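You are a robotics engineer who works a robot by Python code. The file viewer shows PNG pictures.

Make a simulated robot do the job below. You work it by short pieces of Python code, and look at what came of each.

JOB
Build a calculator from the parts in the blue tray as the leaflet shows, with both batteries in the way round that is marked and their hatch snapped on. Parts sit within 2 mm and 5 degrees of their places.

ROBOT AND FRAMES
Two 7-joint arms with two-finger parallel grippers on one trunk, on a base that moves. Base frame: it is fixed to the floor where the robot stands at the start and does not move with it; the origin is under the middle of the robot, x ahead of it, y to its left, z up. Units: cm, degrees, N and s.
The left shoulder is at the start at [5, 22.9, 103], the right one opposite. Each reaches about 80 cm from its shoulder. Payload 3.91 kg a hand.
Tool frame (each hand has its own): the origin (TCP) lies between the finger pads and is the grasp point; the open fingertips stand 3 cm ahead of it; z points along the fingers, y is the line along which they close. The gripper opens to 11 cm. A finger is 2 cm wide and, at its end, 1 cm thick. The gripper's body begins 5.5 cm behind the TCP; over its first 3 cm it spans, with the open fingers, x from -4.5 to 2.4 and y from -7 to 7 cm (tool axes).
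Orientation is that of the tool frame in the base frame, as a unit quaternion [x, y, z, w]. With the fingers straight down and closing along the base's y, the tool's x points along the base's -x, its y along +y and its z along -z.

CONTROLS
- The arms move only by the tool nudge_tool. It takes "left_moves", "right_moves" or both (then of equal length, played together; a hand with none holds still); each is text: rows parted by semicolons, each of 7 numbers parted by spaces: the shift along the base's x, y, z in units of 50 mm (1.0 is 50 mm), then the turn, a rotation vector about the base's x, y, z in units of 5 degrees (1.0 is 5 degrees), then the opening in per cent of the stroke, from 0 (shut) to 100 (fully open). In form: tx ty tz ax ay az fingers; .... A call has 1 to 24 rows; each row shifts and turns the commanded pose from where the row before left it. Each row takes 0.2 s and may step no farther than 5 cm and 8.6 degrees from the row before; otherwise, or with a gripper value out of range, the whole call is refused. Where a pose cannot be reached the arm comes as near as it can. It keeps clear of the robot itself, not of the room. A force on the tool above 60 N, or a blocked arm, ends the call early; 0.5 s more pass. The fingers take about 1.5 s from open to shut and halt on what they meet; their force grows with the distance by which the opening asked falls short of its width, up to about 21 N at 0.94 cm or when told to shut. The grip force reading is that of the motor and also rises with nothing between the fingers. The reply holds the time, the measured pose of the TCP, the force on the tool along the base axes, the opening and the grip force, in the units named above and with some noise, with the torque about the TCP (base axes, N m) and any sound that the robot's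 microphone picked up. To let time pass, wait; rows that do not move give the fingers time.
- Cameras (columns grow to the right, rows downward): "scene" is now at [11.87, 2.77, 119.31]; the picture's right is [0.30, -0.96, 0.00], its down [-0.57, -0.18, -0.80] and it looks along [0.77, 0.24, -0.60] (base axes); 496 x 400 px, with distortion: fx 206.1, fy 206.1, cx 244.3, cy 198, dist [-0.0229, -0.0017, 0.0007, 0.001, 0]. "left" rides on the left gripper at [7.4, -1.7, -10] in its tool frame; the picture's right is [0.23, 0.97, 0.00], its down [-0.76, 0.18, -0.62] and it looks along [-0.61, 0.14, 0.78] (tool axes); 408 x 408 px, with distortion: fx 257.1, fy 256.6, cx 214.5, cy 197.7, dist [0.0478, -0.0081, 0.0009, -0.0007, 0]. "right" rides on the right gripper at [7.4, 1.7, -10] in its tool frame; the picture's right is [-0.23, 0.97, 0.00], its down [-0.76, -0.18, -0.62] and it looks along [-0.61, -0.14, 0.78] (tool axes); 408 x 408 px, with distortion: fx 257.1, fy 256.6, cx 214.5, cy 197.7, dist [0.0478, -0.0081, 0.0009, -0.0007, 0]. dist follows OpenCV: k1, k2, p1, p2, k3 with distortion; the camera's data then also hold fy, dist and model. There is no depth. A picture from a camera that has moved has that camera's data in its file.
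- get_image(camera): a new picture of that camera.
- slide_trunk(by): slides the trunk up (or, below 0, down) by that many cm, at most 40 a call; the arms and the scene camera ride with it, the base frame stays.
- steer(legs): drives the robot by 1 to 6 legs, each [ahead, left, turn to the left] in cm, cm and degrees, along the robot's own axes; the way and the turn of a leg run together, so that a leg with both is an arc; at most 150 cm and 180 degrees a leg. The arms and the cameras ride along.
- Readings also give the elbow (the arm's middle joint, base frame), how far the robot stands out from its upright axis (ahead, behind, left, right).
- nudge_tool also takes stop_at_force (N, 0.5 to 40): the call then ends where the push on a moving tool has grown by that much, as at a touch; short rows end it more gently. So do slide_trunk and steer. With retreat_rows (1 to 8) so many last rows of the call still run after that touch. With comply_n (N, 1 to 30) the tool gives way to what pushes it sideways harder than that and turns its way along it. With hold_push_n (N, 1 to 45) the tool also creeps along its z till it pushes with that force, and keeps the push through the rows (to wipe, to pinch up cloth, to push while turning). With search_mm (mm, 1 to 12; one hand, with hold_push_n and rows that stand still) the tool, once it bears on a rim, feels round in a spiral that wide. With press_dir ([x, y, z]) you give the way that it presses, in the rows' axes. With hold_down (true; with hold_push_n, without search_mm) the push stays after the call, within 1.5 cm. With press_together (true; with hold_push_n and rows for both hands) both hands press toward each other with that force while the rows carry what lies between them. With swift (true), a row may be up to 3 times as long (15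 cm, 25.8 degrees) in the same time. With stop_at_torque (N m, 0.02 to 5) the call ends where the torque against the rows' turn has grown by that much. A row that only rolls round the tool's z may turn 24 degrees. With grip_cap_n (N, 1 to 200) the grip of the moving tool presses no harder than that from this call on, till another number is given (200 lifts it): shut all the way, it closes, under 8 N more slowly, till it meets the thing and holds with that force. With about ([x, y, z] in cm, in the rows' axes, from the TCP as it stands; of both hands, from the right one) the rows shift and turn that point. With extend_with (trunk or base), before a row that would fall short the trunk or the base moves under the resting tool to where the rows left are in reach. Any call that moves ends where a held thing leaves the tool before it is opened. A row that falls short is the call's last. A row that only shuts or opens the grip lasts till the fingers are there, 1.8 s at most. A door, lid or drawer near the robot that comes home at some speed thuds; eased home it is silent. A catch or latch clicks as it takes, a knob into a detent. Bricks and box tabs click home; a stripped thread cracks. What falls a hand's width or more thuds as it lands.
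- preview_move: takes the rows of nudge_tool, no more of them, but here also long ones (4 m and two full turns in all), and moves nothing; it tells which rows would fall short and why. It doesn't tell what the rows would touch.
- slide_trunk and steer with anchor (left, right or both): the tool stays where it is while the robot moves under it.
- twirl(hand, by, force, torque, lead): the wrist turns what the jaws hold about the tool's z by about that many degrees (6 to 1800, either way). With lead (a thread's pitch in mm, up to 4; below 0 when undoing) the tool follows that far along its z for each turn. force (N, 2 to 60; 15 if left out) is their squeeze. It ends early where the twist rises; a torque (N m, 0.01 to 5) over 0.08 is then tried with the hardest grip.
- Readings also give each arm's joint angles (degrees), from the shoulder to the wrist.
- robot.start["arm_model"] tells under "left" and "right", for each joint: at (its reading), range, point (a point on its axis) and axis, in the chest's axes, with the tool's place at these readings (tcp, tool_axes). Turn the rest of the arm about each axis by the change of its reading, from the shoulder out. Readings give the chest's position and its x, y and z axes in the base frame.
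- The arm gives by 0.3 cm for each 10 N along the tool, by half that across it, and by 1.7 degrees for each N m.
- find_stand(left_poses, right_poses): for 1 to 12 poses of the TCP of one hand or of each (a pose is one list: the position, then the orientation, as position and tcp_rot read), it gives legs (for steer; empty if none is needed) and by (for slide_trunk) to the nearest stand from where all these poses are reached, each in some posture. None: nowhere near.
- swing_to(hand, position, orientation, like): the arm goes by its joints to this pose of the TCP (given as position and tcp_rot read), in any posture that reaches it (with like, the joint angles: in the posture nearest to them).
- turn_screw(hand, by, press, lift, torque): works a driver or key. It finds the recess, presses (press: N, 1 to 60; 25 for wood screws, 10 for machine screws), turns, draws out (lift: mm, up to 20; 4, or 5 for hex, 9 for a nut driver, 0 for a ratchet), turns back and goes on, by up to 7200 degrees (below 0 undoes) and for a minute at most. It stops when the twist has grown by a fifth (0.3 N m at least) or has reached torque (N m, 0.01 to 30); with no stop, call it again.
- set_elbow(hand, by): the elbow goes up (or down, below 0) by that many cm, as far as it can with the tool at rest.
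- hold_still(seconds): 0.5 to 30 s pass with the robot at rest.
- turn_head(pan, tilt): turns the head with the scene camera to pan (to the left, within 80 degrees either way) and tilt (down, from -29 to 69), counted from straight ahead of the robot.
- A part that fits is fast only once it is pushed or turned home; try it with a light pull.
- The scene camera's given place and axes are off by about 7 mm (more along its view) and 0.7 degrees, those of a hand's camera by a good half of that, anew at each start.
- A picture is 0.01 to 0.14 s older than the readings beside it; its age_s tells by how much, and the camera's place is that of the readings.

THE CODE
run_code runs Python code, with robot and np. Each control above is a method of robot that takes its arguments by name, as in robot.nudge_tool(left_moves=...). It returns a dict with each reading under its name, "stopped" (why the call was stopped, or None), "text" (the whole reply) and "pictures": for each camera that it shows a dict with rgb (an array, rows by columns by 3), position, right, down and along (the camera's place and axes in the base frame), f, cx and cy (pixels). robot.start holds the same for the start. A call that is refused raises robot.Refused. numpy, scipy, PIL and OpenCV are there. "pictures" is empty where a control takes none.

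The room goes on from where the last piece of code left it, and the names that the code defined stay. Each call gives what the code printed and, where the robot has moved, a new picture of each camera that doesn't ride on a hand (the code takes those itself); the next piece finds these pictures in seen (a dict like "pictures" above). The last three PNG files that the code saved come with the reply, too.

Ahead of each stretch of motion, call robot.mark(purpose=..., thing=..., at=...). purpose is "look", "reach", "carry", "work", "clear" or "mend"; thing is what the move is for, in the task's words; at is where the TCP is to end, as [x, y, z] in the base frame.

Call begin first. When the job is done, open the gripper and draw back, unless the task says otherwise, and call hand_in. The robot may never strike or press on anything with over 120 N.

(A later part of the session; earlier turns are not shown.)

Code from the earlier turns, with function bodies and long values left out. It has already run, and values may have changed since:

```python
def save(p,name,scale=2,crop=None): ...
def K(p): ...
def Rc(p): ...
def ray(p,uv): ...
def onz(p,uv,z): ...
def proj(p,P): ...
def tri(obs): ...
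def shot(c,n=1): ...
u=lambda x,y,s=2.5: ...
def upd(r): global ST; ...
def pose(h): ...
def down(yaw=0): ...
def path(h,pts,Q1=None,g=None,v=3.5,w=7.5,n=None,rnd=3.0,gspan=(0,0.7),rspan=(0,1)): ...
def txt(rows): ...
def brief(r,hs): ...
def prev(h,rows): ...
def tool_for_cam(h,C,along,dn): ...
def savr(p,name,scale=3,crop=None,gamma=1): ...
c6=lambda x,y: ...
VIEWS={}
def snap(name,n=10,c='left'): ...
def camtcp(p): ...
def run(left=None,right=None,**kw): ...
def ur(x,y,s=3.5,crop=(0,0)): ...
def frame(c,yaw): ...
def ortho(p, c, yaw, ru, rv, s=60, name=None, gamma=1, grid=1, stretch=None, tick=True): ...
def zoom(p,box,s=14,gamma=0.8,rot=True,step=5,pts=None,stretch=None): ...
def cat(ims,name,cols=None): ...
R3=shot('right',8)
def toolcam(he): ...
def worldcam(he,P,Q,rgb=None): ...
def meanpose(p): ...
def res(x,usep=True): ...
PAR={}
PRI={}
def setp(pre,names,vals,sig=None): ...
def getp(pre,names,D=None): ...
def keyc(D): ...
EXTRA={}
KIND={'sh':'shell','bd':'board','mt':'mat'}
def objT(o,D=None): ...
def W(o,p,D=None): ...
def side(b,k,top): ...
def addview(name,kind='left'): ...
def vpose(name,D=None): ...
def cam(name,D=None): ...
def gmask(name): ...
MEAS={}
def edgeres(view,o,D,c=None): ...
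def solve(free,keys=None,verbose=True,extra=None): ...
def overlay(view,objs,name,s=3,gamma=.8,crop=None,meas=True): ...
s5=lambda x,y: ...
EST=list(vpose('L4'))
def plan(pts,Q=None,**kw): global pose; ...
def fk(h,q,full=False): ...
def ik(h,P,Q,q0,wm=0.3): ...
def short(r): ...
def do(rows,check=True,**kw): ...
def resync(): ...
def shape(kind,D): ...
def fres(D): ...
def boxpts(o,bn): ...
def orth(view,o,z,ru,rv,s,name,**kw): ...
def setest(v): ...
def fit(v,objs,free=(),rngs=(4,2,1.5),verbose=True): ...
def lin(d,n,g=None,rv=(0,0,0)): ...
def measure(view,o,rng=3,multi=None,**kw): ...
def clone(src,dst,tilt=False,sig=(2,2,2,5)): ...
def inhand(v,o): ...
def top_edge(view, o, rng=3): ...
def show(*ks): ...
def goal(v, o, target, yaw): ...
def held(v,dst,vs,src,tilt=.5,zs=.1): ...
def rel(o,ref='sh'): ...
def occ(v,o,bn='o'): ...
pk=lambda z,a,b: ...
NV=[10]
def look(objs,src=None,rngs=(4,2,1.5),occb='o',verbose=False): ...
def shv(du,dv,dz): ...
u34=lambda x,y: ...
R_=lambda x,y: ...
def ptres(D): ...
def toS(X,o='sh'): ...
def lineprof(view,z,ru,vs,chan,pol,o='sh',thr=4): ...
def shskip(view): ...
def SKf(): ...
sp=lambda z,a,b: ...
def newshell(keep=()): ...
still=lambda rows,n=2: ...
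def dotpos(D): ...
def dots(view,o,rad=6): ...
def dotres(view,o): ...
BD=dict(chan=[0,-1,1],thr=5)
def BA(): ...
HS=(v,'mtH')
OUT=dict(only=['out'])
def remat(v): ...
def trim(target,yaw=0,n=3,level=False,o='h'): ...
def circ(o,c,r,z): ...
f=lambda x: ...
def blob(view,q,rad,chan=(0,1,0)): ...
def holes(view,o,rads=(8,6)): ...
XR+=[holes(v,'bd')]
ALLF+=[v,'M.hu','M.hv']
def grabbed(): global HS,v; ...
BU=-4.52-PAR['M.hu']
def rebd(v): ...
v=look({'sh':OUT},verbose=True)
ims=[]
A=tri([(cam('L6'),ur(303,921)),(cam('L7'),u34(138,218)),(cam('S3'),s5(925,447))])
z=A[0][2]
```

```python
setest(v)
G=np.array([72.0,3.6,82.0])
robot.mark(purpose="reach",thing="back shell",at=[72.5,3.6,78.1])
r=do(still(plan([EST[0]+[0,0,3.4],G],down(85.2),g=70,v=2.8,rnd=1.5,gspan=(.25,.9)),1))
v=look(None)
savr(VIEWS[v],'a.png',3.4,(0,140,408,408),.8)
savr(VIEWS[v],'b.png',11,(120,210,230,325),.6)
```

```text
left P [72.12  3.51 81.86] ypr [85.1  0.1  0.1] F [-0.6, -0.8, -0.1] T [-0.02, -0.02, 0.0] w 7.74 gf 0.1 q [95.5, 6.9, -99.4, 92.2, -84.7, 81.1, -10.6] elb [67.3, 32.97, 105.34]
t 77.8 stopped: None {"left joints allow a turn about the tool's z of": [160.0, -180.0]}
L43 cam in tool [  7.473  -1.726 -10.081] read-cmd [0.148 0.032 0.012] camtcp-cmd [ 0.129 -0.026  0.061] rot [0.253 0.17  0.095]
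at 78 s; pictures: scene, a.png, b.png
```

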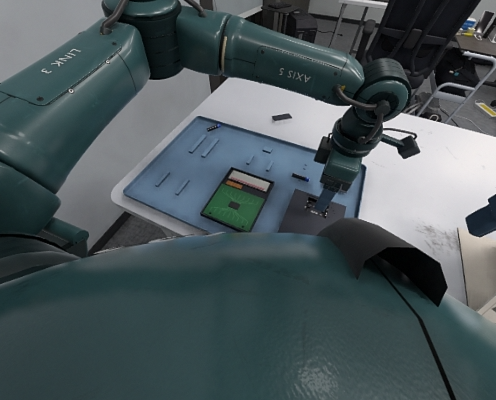

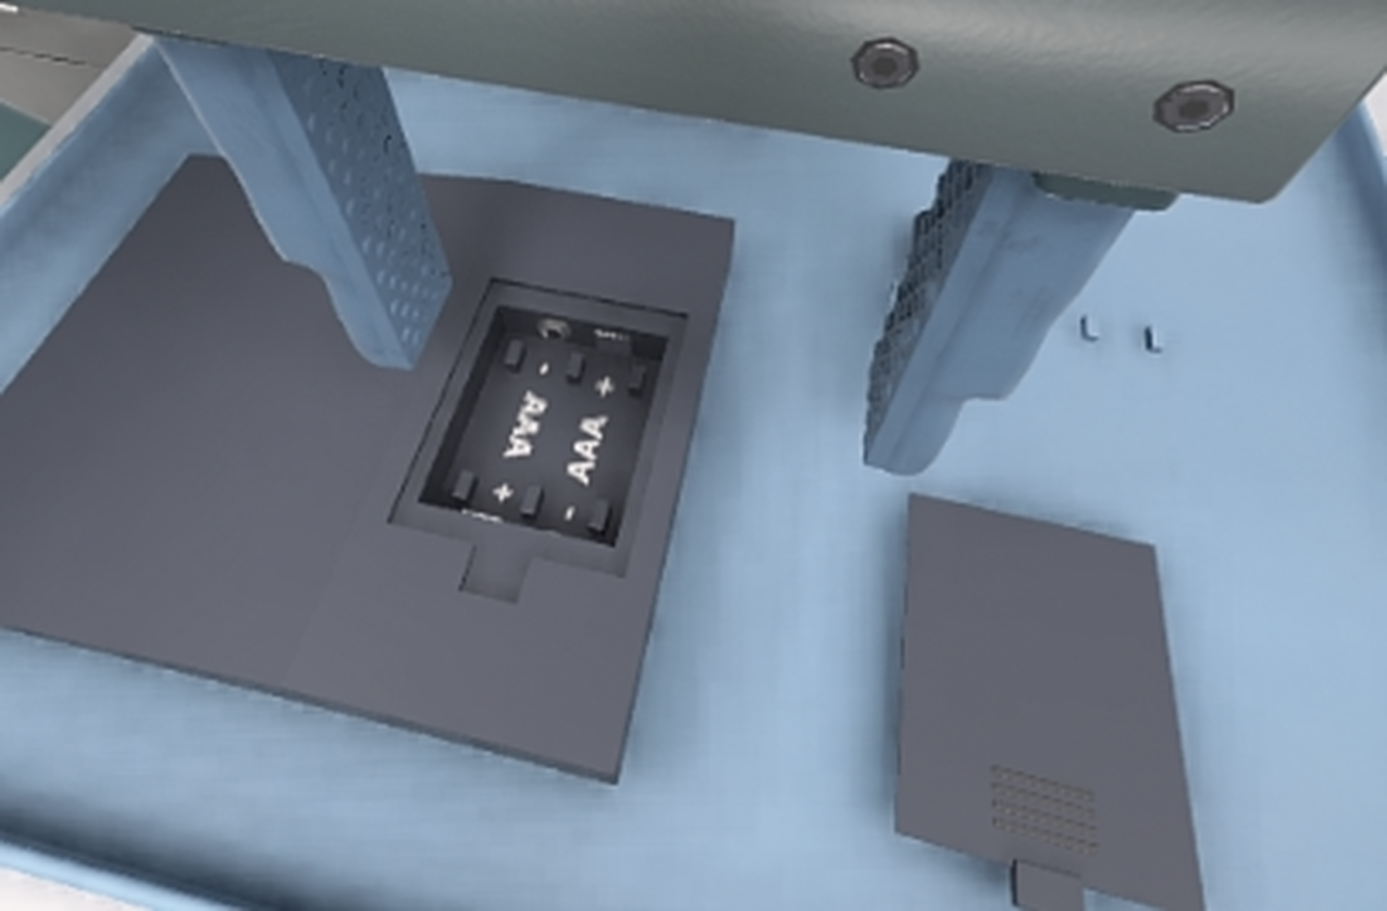

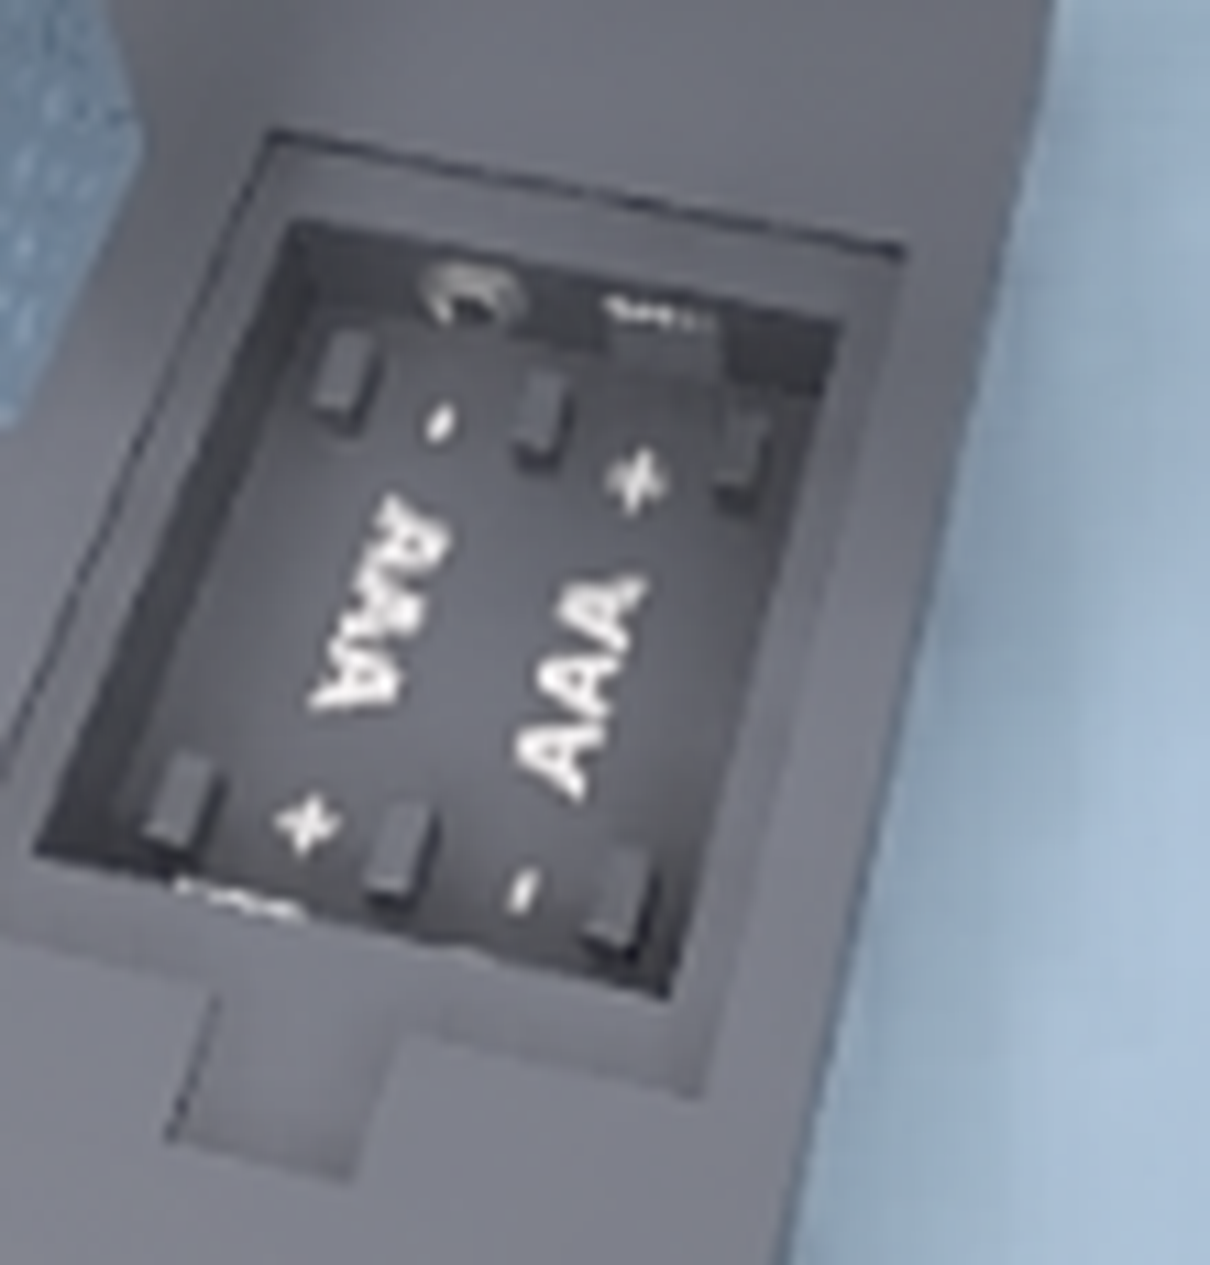

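```python
z11=lambda x,y:ur(x,y,11,(120,210));z9=lambda x,y:ur(x,y,9,(0,250))
setp('bk','x y z yaw',[70.15,3.8,76.15,-4.8],[2,2,2,5]);KIND['bk']='back';setp('bk','pitch roll',[0,0],[1,.3])
setp('M','kf kw kh kl ks kk ya yb yd ea eb ed mu mv',[2.85,5.9,1.3,15.19,1.0,2.8,1.9,2.35,1.35,2.3,2.9,.15,.67,1.4],[.5,.2,.5,.2,.5,.5,.5,.5,.5,.5,.5,.05,.3,.3])
EXTRA['back']=lambda g:{'top':((g('kf')-g('kk'))/2,0,(g('kf')+g('kk'))/2,g('kw'),-g('kh'),0,'solid',-1),'low':(g('kf')-g('kl')/2,0,g('kl')/2,g('kw'),-g('kh'),-g('ks'),'solid',-1),'bay':(0,0,g('ya'),g('yb'),-g('yd'),-g('ed'),'top',-1),'rec':(0,0,g('ea'),g('eb'),-g('ed'),0,'top',-1)}
def bkp(D):
    g=lambda n:D['M.'+n];o={}
    for n,i,j in(('nl',-1,1),('fl',1,1),('fr',1,-1),('nr',-1,-1)):
        o['b'+n]=(i*g('ya'),j*g('yb'),-g('ed'));o['r'+n]=(i*g('ea'),j*g('eb'),0);o['m'+n]=(i*g('mu'),j*g('mv'),-g('yd'))
        o['o'+n]=(g('kf'),j*g('kw'),0) if i>0 else (g('kf')-g('kl'),j*g('kw'),-g('ks'));o['u'+n]=(g('kf')-(i<0)*g('kl'),j*g('kw'),-g('kh'))
    o['kl']=(-g('kk'),g('kw'),0);return o
def ptfn(view,o,obs,sig=.4,model=bkp):
    Q_=np.array(list(obs.values()))
    def f(D):
        m=model(D);return (proj(cam(view,D),W(o,[m[k] for k in obs],D))-Q_)/sig
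    return f
F43=ptfn('L43','bk',dict(bnl=z11(295,220),bfl=z11(843,324),bfr=z11(668,1000),bnr=z11(33,852),rnl=z11(268,127),rfl=z11(907,243),rfr=z11(703,1099),rnr=u34(388,522),mnl=z11(440,423),mfl=z11(637,480),mnr=z11(308,824),mfr=z11(522,891),ofl=u34(735,219),ofr=u34(619,774),onl=u34(189,155),kl=u34(510,179)))
F6=ptfn('L6','bk',dict(bnl=z9(143,213),bfl=z9(440,392),rnl=z9(157,142),rfl=z9(502,349),mnl=z9(218,381),mfl=z9(319,460),mfr=z9(42,768),ofl=z9(779,119),ufl=z9(821,176)))
F7=ptfn('L7','bk',dict(ofl=u34(138,218),ufl=u34(174,262)))
BKP=['M.'+n for n in 'kf kw kh kl ks kk ya yb yd ea eb ed mu mv'.split()]
solve(['bk','L43']+BKP,[],extra=[F43,F6,F7],verbose=False)
BK=dict(multi=[dict(only=['top','low'],skip=[('top',2),('top',3),('low',0),('low',1)],chan=[0,0,1],thr=8),dict(only=['bay'],thr=4)])
setp('ha','x y z yaw',[79.0,.5,75.3,-4.8],[2,2,2,5]);KIND['ha']='hatch';setp('M','ha hb ht',[2.25,2.85,.15],[.3,.3,.03])
EXTRA['hatch']=lambda g:{'o':(0,0,g('ha'),g('hb'),-g('ht'),0,'solid',-1)}
print(tri([(cam('L43'),u34(911,493)),(cam('L6'),z9(762,941)),(cam('L7'),u34(115,633))]))
X=onz(cam('L43'),[u34(911,493),u34(1155,546),u34(896,832)],75.3);print(X);PAR['ha.x'],PAR['ha.y']=(X[1]+X[2])[:2]/2
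HA=dict(chan=[0,0,1],thr=8)
for g in(4,2):
    for vv in('L43','L6','L7','S3'): measure(vv,'bk',g,**BK);measure(vv,'ha',g,**HA)
    ks=[k for k in MEAS if k[0] in('L43','L6','L7','S3')]
    solve(['bk','L43','L6','L7','ha','M.ha','M.hb']+BKP,ks,extra=[F43,F6,F7],verbose=g<3)
print((F43(PAR)*.4).round(1).tolist(),(F6(PAR)*.4).round(1).tolist())
ALLF+=['bk','L43','ha','M.ha','M.hb']+BKP;XR+=[F43,F6,F7]
overlay('L43',['bk','ha'],'a.png',3.4,crop=(0,140,408,408));
```

```text
(array([77.59 ,  3.426, 75.3  ]), [0.11196696308140544, 0.4657155283989956, 0.6039846963139943])
[[77.592  3.419 75.3  ]
 [82.161  3.036 75.3  ]
 [77.079 -2.316 75.3  ]]
bk x=70.096(0.019) y=3.799(0.011) z=76.195(0.026) yaw=-4.646(0.106) pitch=0.444(0.271) roll=-0.066(0.162)
L43 x=-0.021(0.020) y=0.057(0.023) z=0.011(0.028) a=0.060(0.107) b=-0.049(0.103) c=0.063(0.087)
L6 x=-0.048(0.015) y=-0.056(0.021) z=0.024(0.031) a=-0.091(0.091) b=0.025(0.069) c=-0.097(0.036)
L7 x=0.053(0.009) y=-0.021(0.009) z=-0.076(0.021) a=-0.006(0.099) b=-0.016(0.101) c=-0.016(0.063)
ha x=79.598(0.013) y=0.394(0.013) z=75.272(0.028) yaw=-4.620(0.189)
M.ha ha=2.311(0.006)
M.hb hb=2.907(0.009)
M.kf kf=2.899(0.012)
M.kw kw=5.872(0.012)
M.kh kh=1.478(0.024)
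M.kl kl=15.148(0.063)
M.ks ks=1.363(0.079)
M.kk kk=2.849(0.038)
M.ya ya=1.972(0.008)
M.yb yb=2.351(0.009)
M.yd yd=1.308(0.029)
M.ea ea=2.298(0.014)
M.eb eb=2.913(0.013)
M.ed ed=0.200(0.018)
M.mu mu=0.732(0.013)
M.mv mv=1.504(0.011)
{('L6', 'dp'): 0.11, ('S3', 'dp'): 0.15, ('S3', 'bd'): 0.09, ('S3', 'mt'): 0.09, ('L7', 'dp'): 0.1, ('S3', 'so'): 0.17, ('S3', 'sh0'): 0.14, ('L6', 'sh0'): 0.08, ('L43', 'bk'): 0.12, ('L43', 'ha'): 0.14, ('L6', 'bk'): 0.09, ('L6', 'ha'): 0.1, ('L7', 'bk'): 0.19, ('L7', 'ha'): 0.1, ('S3', 'bk'): 0.15, ('S3', 'ha'): 0.27}
[[0.2, 0.5], [0.1, 0.2], [-0.3, 0.2], [0.0, -0.1], [-0.3, 0.0], [0.1, -0.4], [0.2, 0.1], [0.1, -0.1], [-0.2, -0.7], [-0.4, 0.7], [0.6, -0.9], [0.1, 0.7], [-0.3, 0.0], [0.9, -0.0], [0.2, 0.2], [0.0, -0.1]] [[0.5, 0.2], [-0.1, -0.1], [0.4, 0.1], [-0.3, 0.1], [0.4, -0.5], [-0.6, 0.7], [-0.2, 0.7], [0.2, 0.2], [0.0, -0.5]]
at 78 s; pictures: a.png
```

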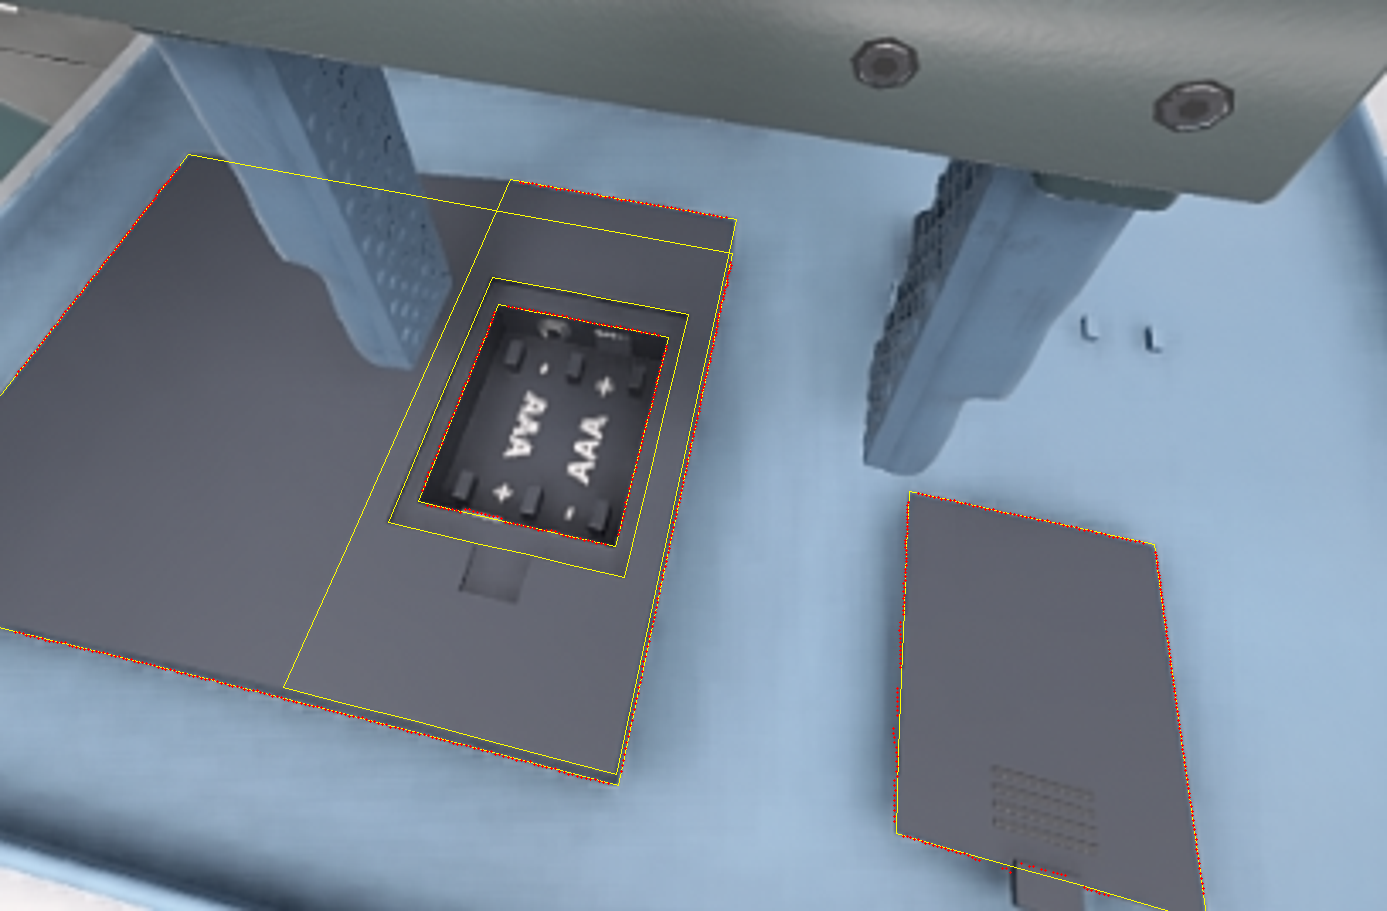

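```python
setest('L43')
G=W('bk',[2.435,0,0]);G[2]=79.7
r=do(plan([G],down(90+PAR['bk.yaw']),g=20,n=5,gspan=(0,.2)))
r=do(still(lin([0,0,-1.55],4),1),stop_at_force=4)
v=look({'bk':BK,'ha':HA},verbose=True);print(toS(EST[0],'bk'))
overlay(v,['bk','ha'],'a.png',3.4,crop=(0,140,408,408));
```

```text
left P [72.39  3.62 79.79] ypr [85.5  0.2 -0.1] F [0.6, -0.1, -0.4] T [0.02, -0.05, 0.02] w 5.33 gf 0.0 q [93.4, 7.2, -101.0, 91.8, -86.8, 79.0, -10.7] elb [67.16, 33.0, 104.19]
t 79.3 stopped: None {"left joints allow a turn about the tool's z of": [160.0, -180.0]}
left P [72.51  3.66 78.15] ypr [85.5  0.2 -0. ] F [0.2, 0.7, -1.0] T [-0.02, -0.03, -0.01] w 2.12 gf 0.0 q [92.0, 6.8, -102.1, 91.3, -88.2, 77.8, -10.6] elb [67.28, 32.62, 103.29]
t 80.8 stopped: None {"left joints allow a turn about the tool's z of": [160.0, -180.0]}
L44 cam in tool [  7.348  -1.585 -10.269] read-cmd [0.105 0.118 0.048] camtcp-cmd [-0.038  0.173  0.265] rot [0.059 0.24  0.298]
L44 x=-0.040(0.007) y=0.072(0.007) z=-0.056(0.009) a=-0.045(0.102) b=-0.067(0.056) c=0.042(0.045)
{('L44', 'bk'): 0.1, ('L44', 'ha'): 0.1}
vis pose [72.399  3.759 78.203] [85.606  0.224 -0.001] vis-est [-0.125  0.157  0.053] vis-cmd [-0.007  0.217  0.1  ]
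[2.282 0.144 2.025]
at 81 s; pictures: scene, a.png
```

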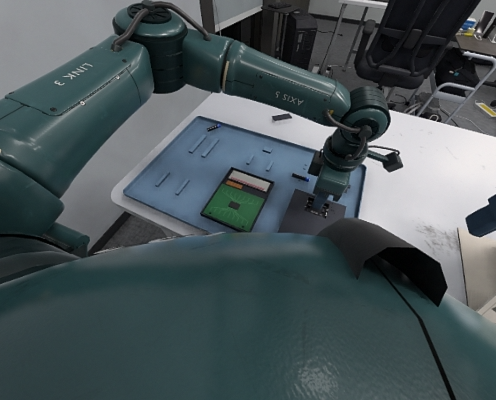

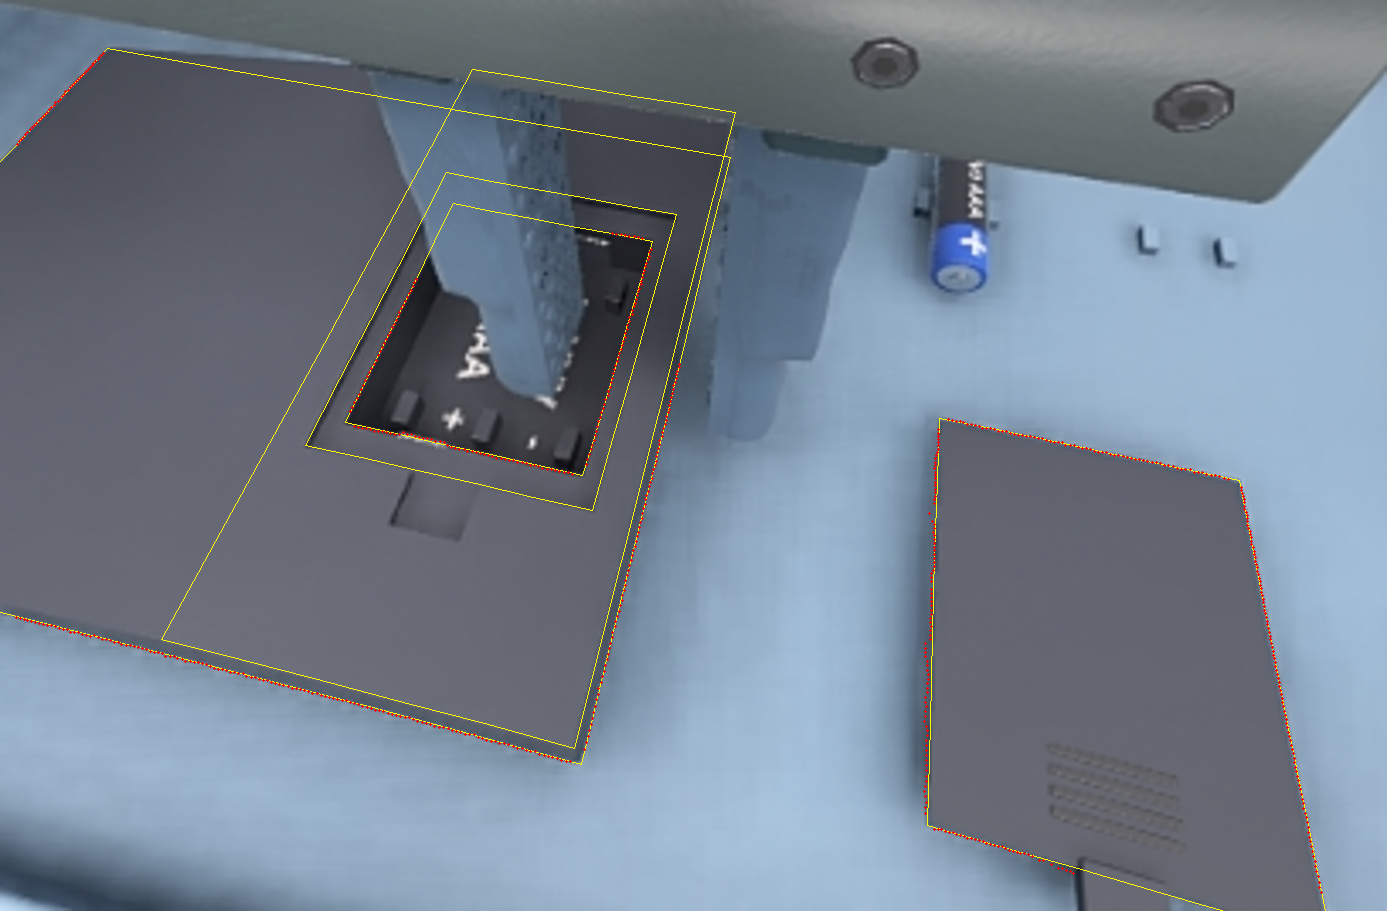

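```python
ALLF.append(v)
r=do(lin(shv(.13,-.11,-.14),1)+lin([0,0,0],2,g=0),grip_cap_n=200)
v=look({'ha':HA},verbose=True)
clone('bk','bkH',tilt=3)
for g in(5,3,2): measure(v,'bkH',g,**BK);solve(['bkH'],[(v,'bkH')],verbose=g<3)
t,R=inhand(v,'bkH');print(t,(down(90)*R).as_euler('ZYX',degrees=True));HS=(v,'bkH')
overlay(v,['bkH','ha'],'a.png',3.4,crop=(0,140,408,408));
```

```text
left P [72.53  3.4  78.04] ypr [85.4  0.2  0.1] F [-0.7, 0.4, -0.4] T [0.04, 0.02, -0.03] w 0.81 gf 20.7 q [91.8, 6.5, -102.2, 90.6, -88.2, 77.8, -11.0] elb [67.08, 32.34, 103.48]
t 81.7 stopped: None {'left_mean force': [0.17, -0.35, -0.23], 'right_mean force': [-0.21, -0.64, -0.2], "left joints allow a turn about the tool's z of": [160.0, -180.0]}
L45 cam in tool [  7.263  -1.775 -10.181] read-cmd [ 0.005 -0.021  0.078] camtcp-cmd [0.053 0.101 0.206] rot [-0.014  0.257  0.262]
L45 x=0.001(0.014) y=0.120(0.015) z=0.021(0.028) a=0.007(0.114) b=-0.007(0.113) c=0.103(0.097)
{('L45', 'ha'): 0.11}
vis pose [72.555  3.582 78.125] [85.567  0.256  0.107] vis-est [ 0.036 -0.057  0.063] vis-cmd [0.03  0.16  0.163]
bkH x=70.129(0.013) y=3.773(0.014) z=76.220(0.041) yaw=-4.580(0.157) pitch=0.664(0.248) roll=-0.144(0.473)
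{('L45', 'bkH'): 0.1}
[-0.012  2.43   1.91 ] [-0.145  0.558  0.113]
at 82 s; pictures: scene, a.png
```

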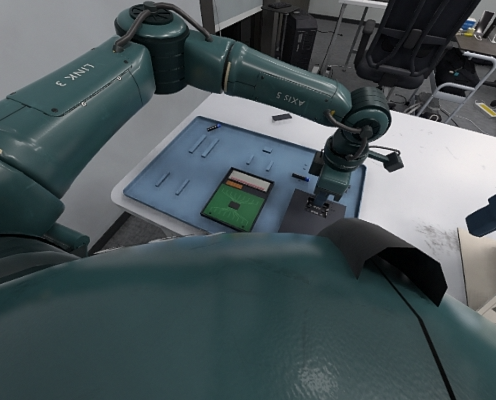

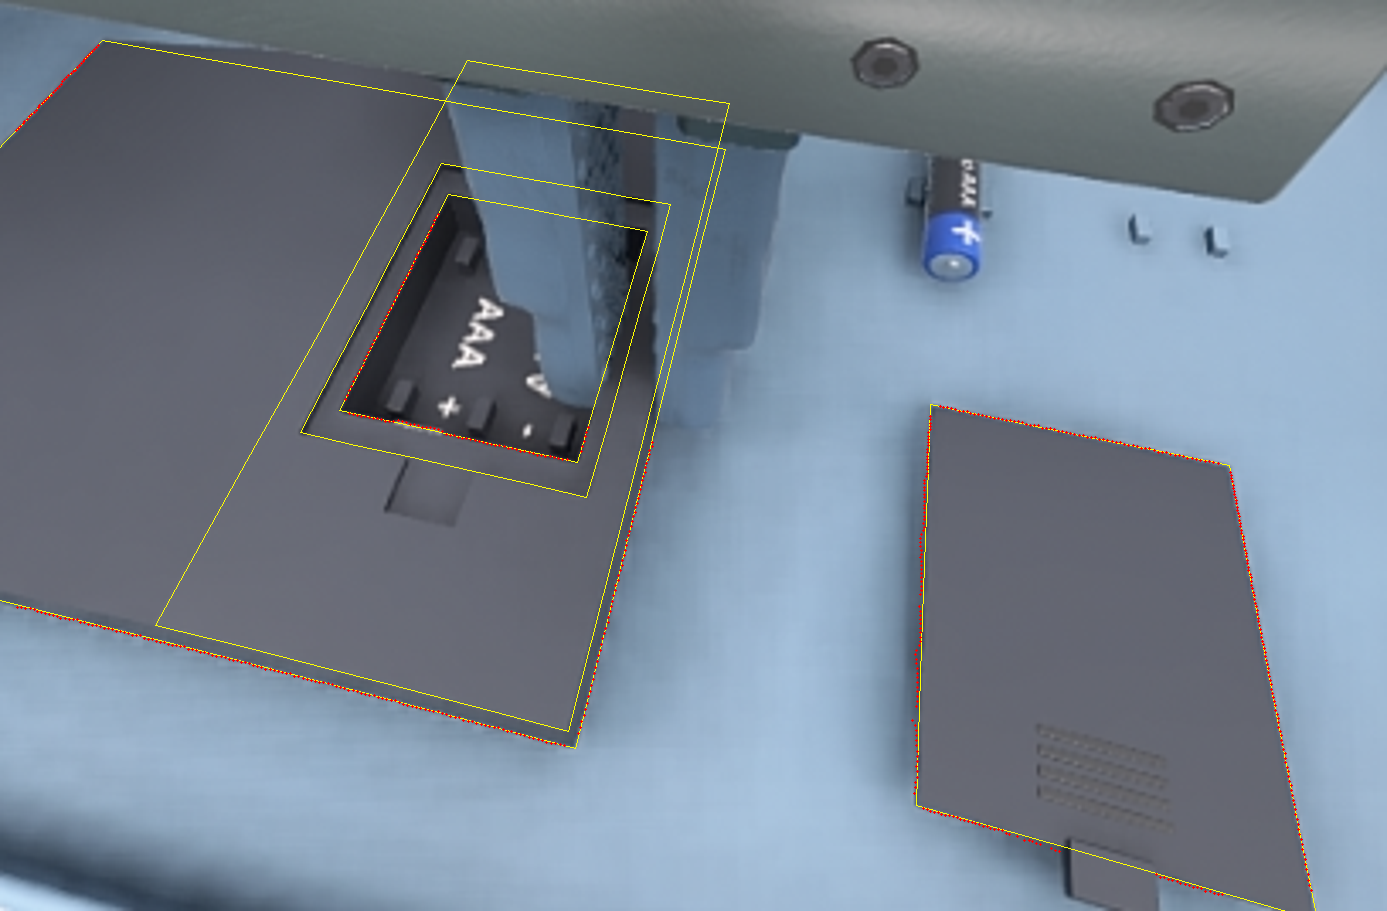

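```python
KU=PAR['M.ou']-(PAR['M.kf']-PAR['M.kl']/2);KZ=PAR['M.oh']+PAR['M.kh'];print(KU,KZ)
G,Q=goal(*HS,W('sh',[KU,0,KZ]),PAR['sh.yaw'])
robot.mark(purpose="carry",thing="back shell",at=[float(x) for x in G])
r=do(plan([EST[0]+[0,0.3,3.0]],v=1.2))
def rebk(v,rngs=(6,3,2)):
    oc=VIEWS[v].get('occ',[]);VIEWS[v]['occ']=[];PRI['h.z']=(PAR['h.z'],.3);PRI['h.pitch']=(PAR['h.pitch'],3);PRI['h.roll']=(PAR['h.roll'],.3)
    for g in rngs: measure(v,'h',g,**BK);solve(['h'],[(v,'h')],verbose=False)
    VIEWS[v]['occ']=oc;t,R=inhand(v,'h');print('measured',*rel('h'),t,(down(90)*R).as_euler('ZYX',degrees=True))
v=look({'ha':HA},HS,occb='top');rebk(v)
overlay(v,['h','ha'],'a.png',3.4,crop=(0,140,408,408));
```

```text
6.650604165166153 2.2431455430058254
left P [72.4   3.88 80.96] ypr [85.5  0.2 -0. ] F [0.1, 0.2, -0.5] T [0.0, -0.09, -0.03] w 0.81 gf 20.7 q [94.5, 7.6, -99.9, 92.2, -85.8, 80.3, -11.0] elb [67.13, 33.26, 105.0]
t 82.9 stopped: None {"left joints allow a turn about the tool's z of": [160.0, -180.0]}
L46 cam in tool [  7.372  -1.657 -10.239] read-cmd [-0.125  0.159 -0.002] camtcp-cmd [-0.172  0.189  0.187] rot [0.09  0.089 0.294]
vis pose [72.487  3.928 81.067] [85.631  0.159 -0.038] vis-est [-0.068  0.046 -0.059] vis-cmd [-0.039  0.207  0.104]
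held in shell frame [  6.407 -16.631   4.322] [ 0.284  0.519 -0.046]
measured [  6.405 -16.629   4.315] [ 0.318  0.609 -0.054] [-0.014  2.432  1.918] [-0.111  0.648  0.105]
at 83 s; pictures: scene, a.png
```

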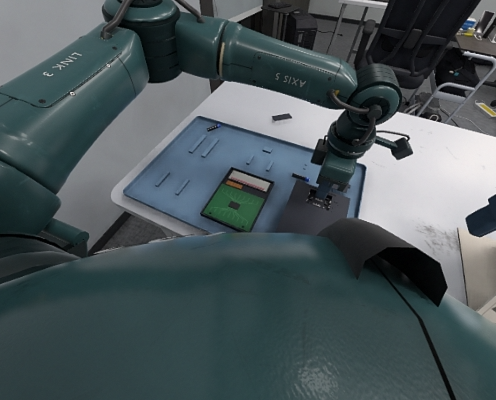

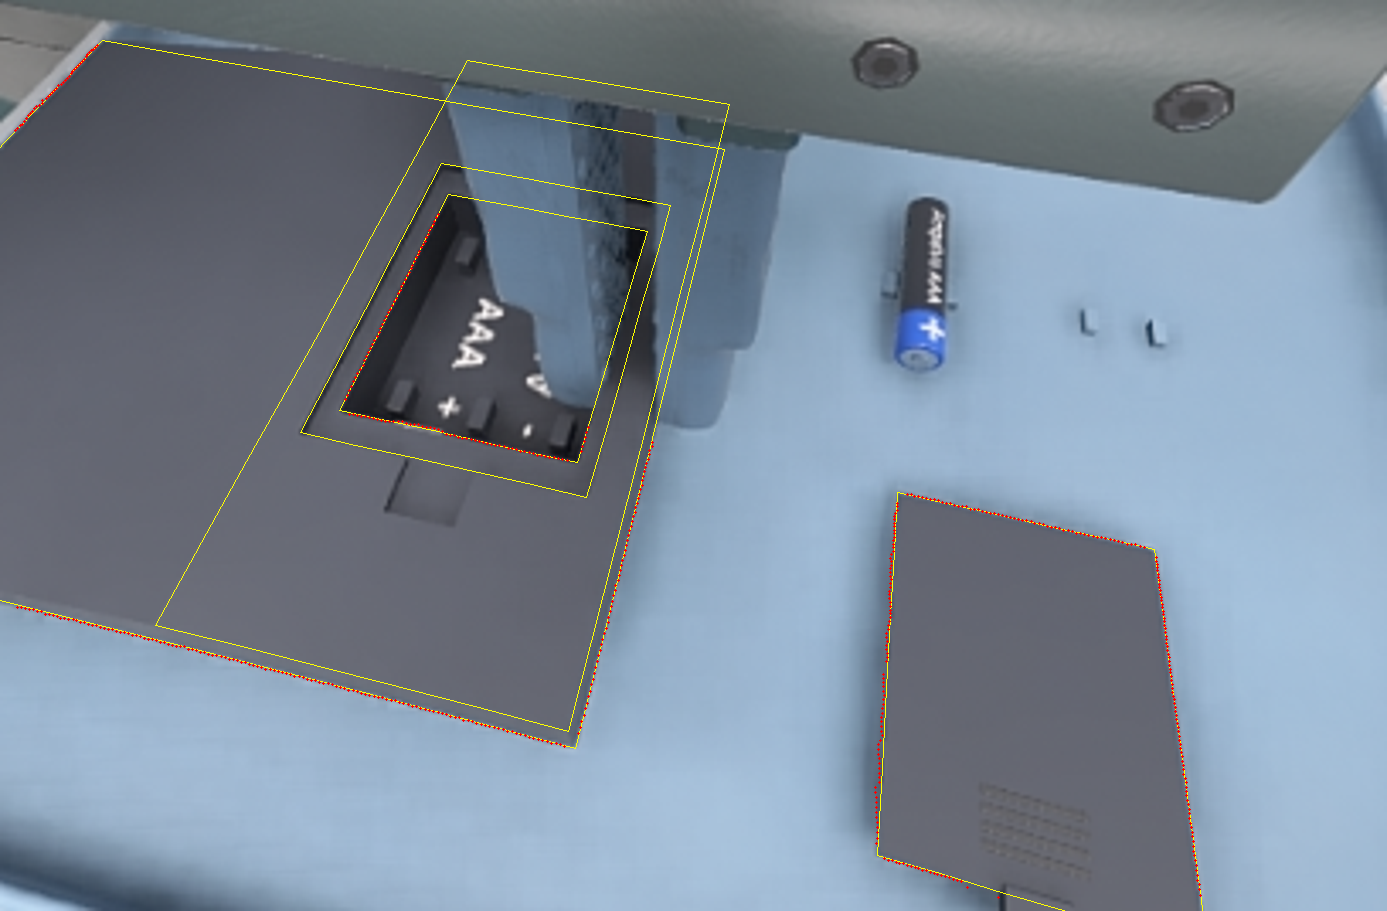

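```python
PRI['bk.pitch']=(0,.05);PRI['bk.roll']=(0,.05)
ks=[k for k in MEAS if k[0] in('L43','L44','L6','L7','S3') and k[1] in ALLF]
solve(['bk','L43','L44','L6','L7','ha','M.ha','M.hb']+BKP,ks,extra=[F43,F6,F7],verbose=False);show('bk','ha');print(dict(zip(BKP,[round(float(PAR[k]),3) for k in BKP])))
solve([v],[(v,'ha')],verbose=False);setest(v);rebk(v,(2,));clone('h','bkH',tilt=3);HS=(v,'bkH')
KU=PAR['M.ou']-(PAR['M.kf']-PAR['M.kl']/2);KZ=PAR['M.oh']+PAR['M.kh'];print(KU,KZ,PAR['M.ou']+PAR['M.oa']-PAR['M.kf'])
G,Q=goal(*HS,W('sh',[KU,0,KZ+1.1]),PAR['sh.yaw'])
r=do(still(plan([[G[0],G[1],81.3],G],Q,v=2.2,rnd=1),2))
def occb(v): VIEWS[v]['occ']=[proj(cam(v),np.r_[boxpts('h','top'),boxpts('h','low')])]
v=look({'rb':dict(thr=8)},HS,occb='top',verbose=True);rebk(v)
overlay(v,['sh','rb'],'a.png',3.4,crop=(0,140,408,408));savr(VIEWS[v],'b.png',6,(0,280,230,408),.7)
```

```text
bk {'x': 70.092, 'y': 3.798, 'z': 76.186, 'yaw': -4.703, 'pitch': 0.015, 'roll': -0.003}
ha {'x': 79.597, 'y': 0.391, 'z': 75.283, 'yaw': -4.734}
{'M.kf': 2.894, 'M.kw': 5.875, 'M.kh': 1.481, 'M.kl': 15.171, 'M.ks': 1.275, 'M.kk': 2.86, 'M.ya': 1.981, 'M.yb': 2.355, 'M.yd': 1.293, 'M.ea': 2.305, 'M.eb': 2.914, 'M.ed': 0.193, 'M.mu': 0.733, 'M.mv': 1.504}
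measured [  6.407 -16.619   4.3  ] [ 0.244  0.168 -0.055] [-0.019  2.435  1.928] [-0.161  0.208  0.1  ]
6.667061364413097 2.2462740598201822 6.678976836066443
left P [74.21 20.29 80.21] ypr [84.8 -0.1  0.1] F [0.2, -0.5, -1.4] T [0.03, 0.0, 0.01] w 0.81 gf 20.5 q [95.2, 35.6, -103.2, 107.0, -88.8, 79.2, -24.5] elb [62.66, 47.1, 104.69]
t 85.4 stopped: None {'left_mean force': [0.4, 0.11, -0.69], 'right_mean force': [-0.42, -0.14, -0.06], "left joints allow a turn about the tool's z of": [140.0, -190.0]}
L47 cam in tool [  7.276  -1.651 -10.052] read-cmd [0.042 0.042 0.195] camtcp-cmd [-0.024  0.189  0.214] rot [ 0.426  0.336 -0.027]
L47 x=-0.020(0.015) y=0.022(0.016) z=-0.010(0.031) a=-0.038(0.113) b=0.009(0.115) c=0.081(0.094)
{('L47', 'rb'): 0.1}
vis pose [74.157 20.386 80.21 ] [84.993 -0.102  0.1  ] vis-est [ 0.022 -0.073  0.094] vis-cmd [-0.011  0.138  0.195]
held in shell frame [ 6.685 -0.049  3.454] [-0.369  0.308  0.203]
measured [ 6.944 -0.326  4.061] [-0.096 -1.553 -0.049] [0.256 2.175 1.32 ] [ 0.115 -1.653 -0.152]
at 85 s; pictures: scene, a.png, b.png
```

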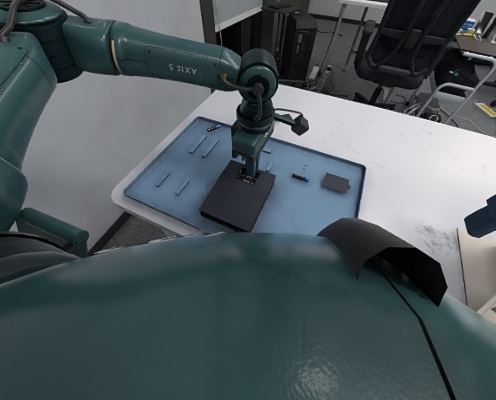

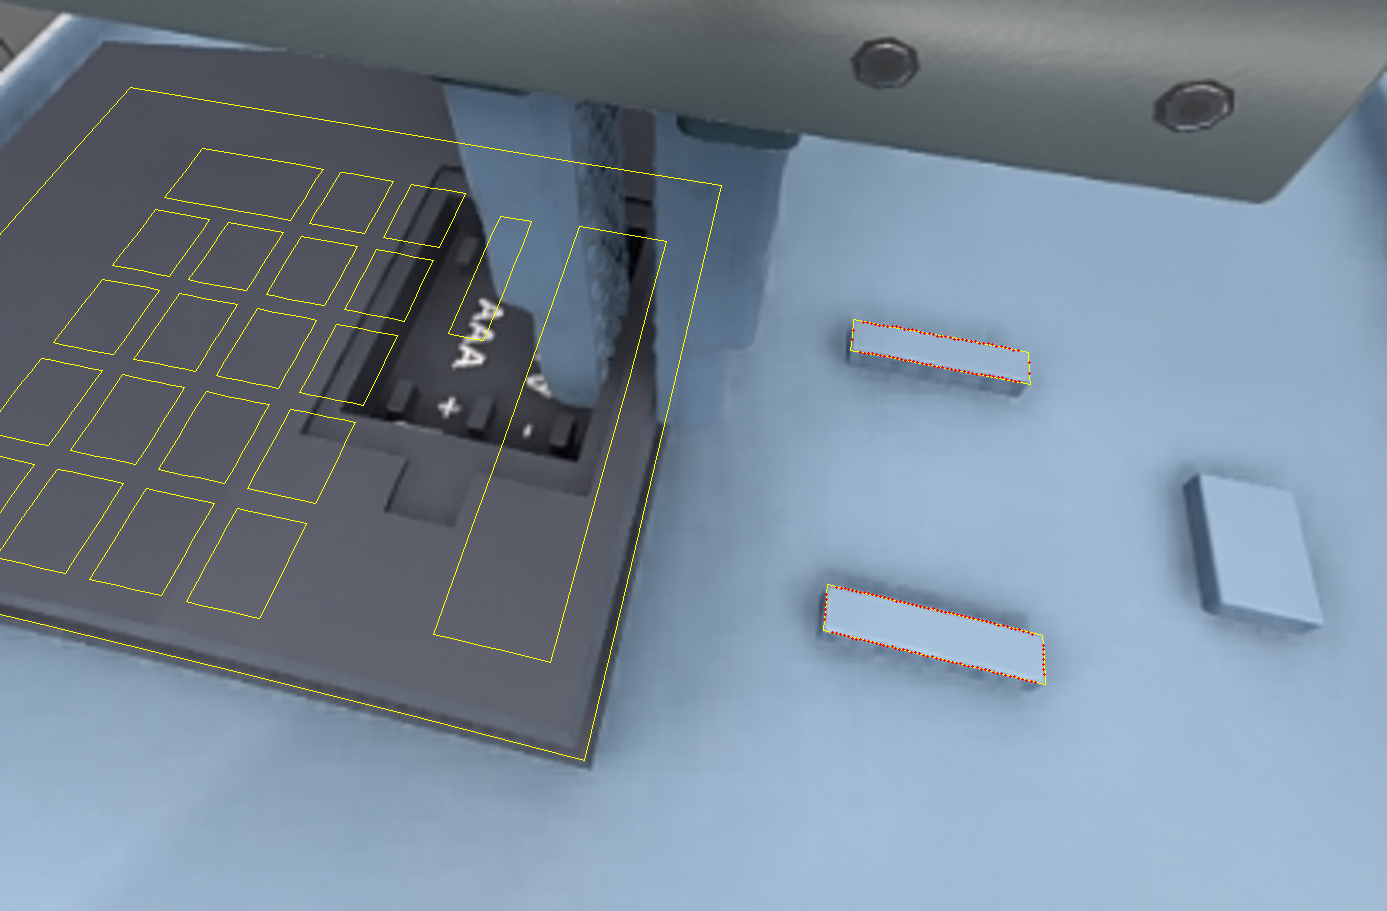

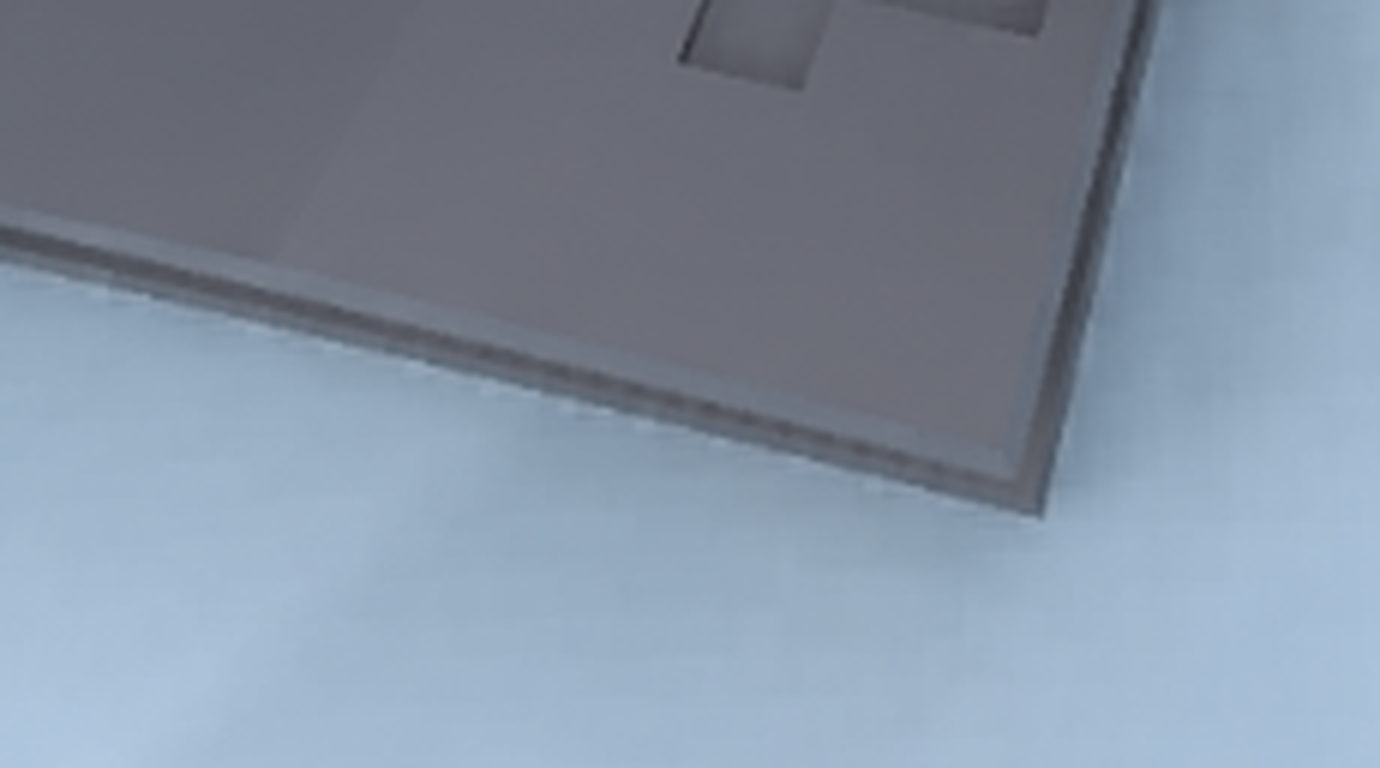

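```python
RB=dict(thr=8);OUT2=dict(only=['out'],skip=[('out',1),('out',2)],thr=10)
def look2():
    v=look({'rb':RB,'sh':OUT2},rngs=(4,2,1.5));held(v,'h',*HS);d,e=rel('h');c=toS(W('h',[PAR['M.kf']-PAR['M.kl']/2,0,-PAR['M.kh']]))
    print('bay',d,'ypr',e,'centre offset',c-[PAR['M.ou'],0,PAR['M.oh']],'edge res',[round(float(x.mean()),2) for x in edgeres(v,'sh',PAR)],[round(float(x.mean()),2) for x in edgeres(v,'rb',PAR)]);return v,c-[PAR['M.ou'],0,PAR['M.oh']],e
NV[0]-=1;v,c,e=look2()
r=do(still(trim([KU,0,KZ+.62],n=3),2),stop_at_force=3)
v,c,e=look2()
```

```text
L47 cam in tool [  7.276  -1.651 -10.052] read-cmd [0.042 0.042 0.195] camtcp-cmd [-0.024  0.189  0.214] rot [ 0.426  0.336 -0.027]
vis pose [74.156 20.385 80.21 ] [84.998 -0.104  0.097] vis-est [-0.002 -0.001 -0.   ] vis-cmd [-0.013  0.136  0.195]
bay [ 6.683 -0.05   3.453] ypr [-0.364  0.305  0.204] centre offset [ 0.008 -0.015  1.232] edge res [0.06, -0.11] [0.13, 0.01, -0.19, -0.06, -0.16, -0.05, 0.02, 0.05]
left P [74.17 20.36 79.6 ] ypr [85.4  0.   0. ] F [-0.3, -0.4, -1.0] T [-0.01, -0.02, 0.02] w 0.81 gf 21.3 q [94.6, 35.6, -103.5, 106.9, -89.6, 78.6, -23.9] elb [62.81, 47.66, 104.37]
t 86.6 stopped: None {'left_mean force': [-0.25, 0.09, -0.36], 'right_mean force': [0.19, -0.12, 0.05], "left joints allow a turn about the tool's z of": [140.0, -190.0]}
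L48 cam in tool [ 7.278 -1.812 -9.99 ] read-cmd [0.012 0.045 0.172] camtcp-cmd [0.115 0.186 0.136] rot [0.392 0.236 0.141]
vis pose [74.179 20.409 79.617] [85.504 -0.037  0.01 ] vis-est [ 0.034 -0.042 -0.006] vis-cmd [0.021 0.094 0.189]
bay [ 6.707 -0.048  2.857] ypr [0.142 0.217 0.137] centre offset [ 0.035 -0.056  0.628] edge res [0.05, -0.05] [0.06, 0.03, -0.04, -0.06, -0.06, -0.04, 0.11, 0.06]
at 87 s; pictures: scene
```

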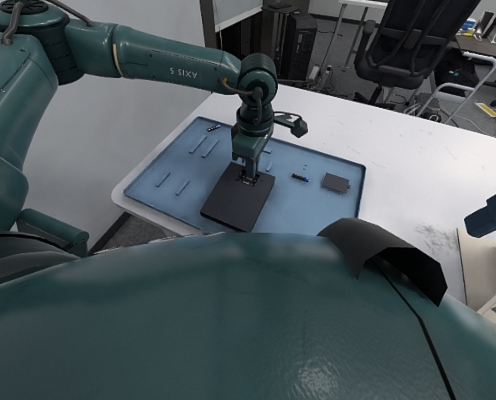

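```python
r=do(lin(shv(-.03,.05,-.15),1)+lin([0,0,-.65],9),stop_at_force=2.5)
v,c,e=look2()
savr(VIEWS[v],'a.png',3.4,(0,140,408,408),.8);savr(VIEWS[v],'b.png',6,(0,280,230,408),.7)
```

```text
left P [74.15 20.39 79.08] ypr [85.4  0.   0.2] F [1.1, 1.6, 1.0] T [-0.03, 0.03, -0.02] w 0.81 gf 21.2 q [94.1, 35.5, -103.7, 106.7, -89.7, 78.3, -24.0] elb [62.53, 47.12, 104.26]
t 88.5 stopped: stopped in row 7 (left hand): the force on the tool changed by as much as was asked; the commanded pose now lies on the row's line, as far along as the tool got {"left joints allow a turn about the tool's z of": [140.0, -190.0], 'stopped in row 7 (left hand)': "the force on the tool changed by as much as was asked; the commanded pose now lies on the row's line, as far along as the tool got"}
L49 cam in tool [  7.369  -1.781 -10.204] read-cmd [0. 0. 0.] camtcp-cmd [0.044 0.032 0.164] rot [0.059 0.119 0.139]
vis pose [74.136 20.399 79.209] [85.442 -0.005  0.222] vis-est [-0.014  0.009  0.129] vis-cmd [-0.014  0.009  0.129]
bay [ 6.658 -0.06   2.458] ypr [0.08  0.43  0.104] centre offset [-0.02  -0.064  0.247] edge res [0.04, 0.0] [-0.02, -0.14, -0.01, -0.05, -0.0, 0.06, 0.0]
at 88 s; pictures: scene, a.png, b.png
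```

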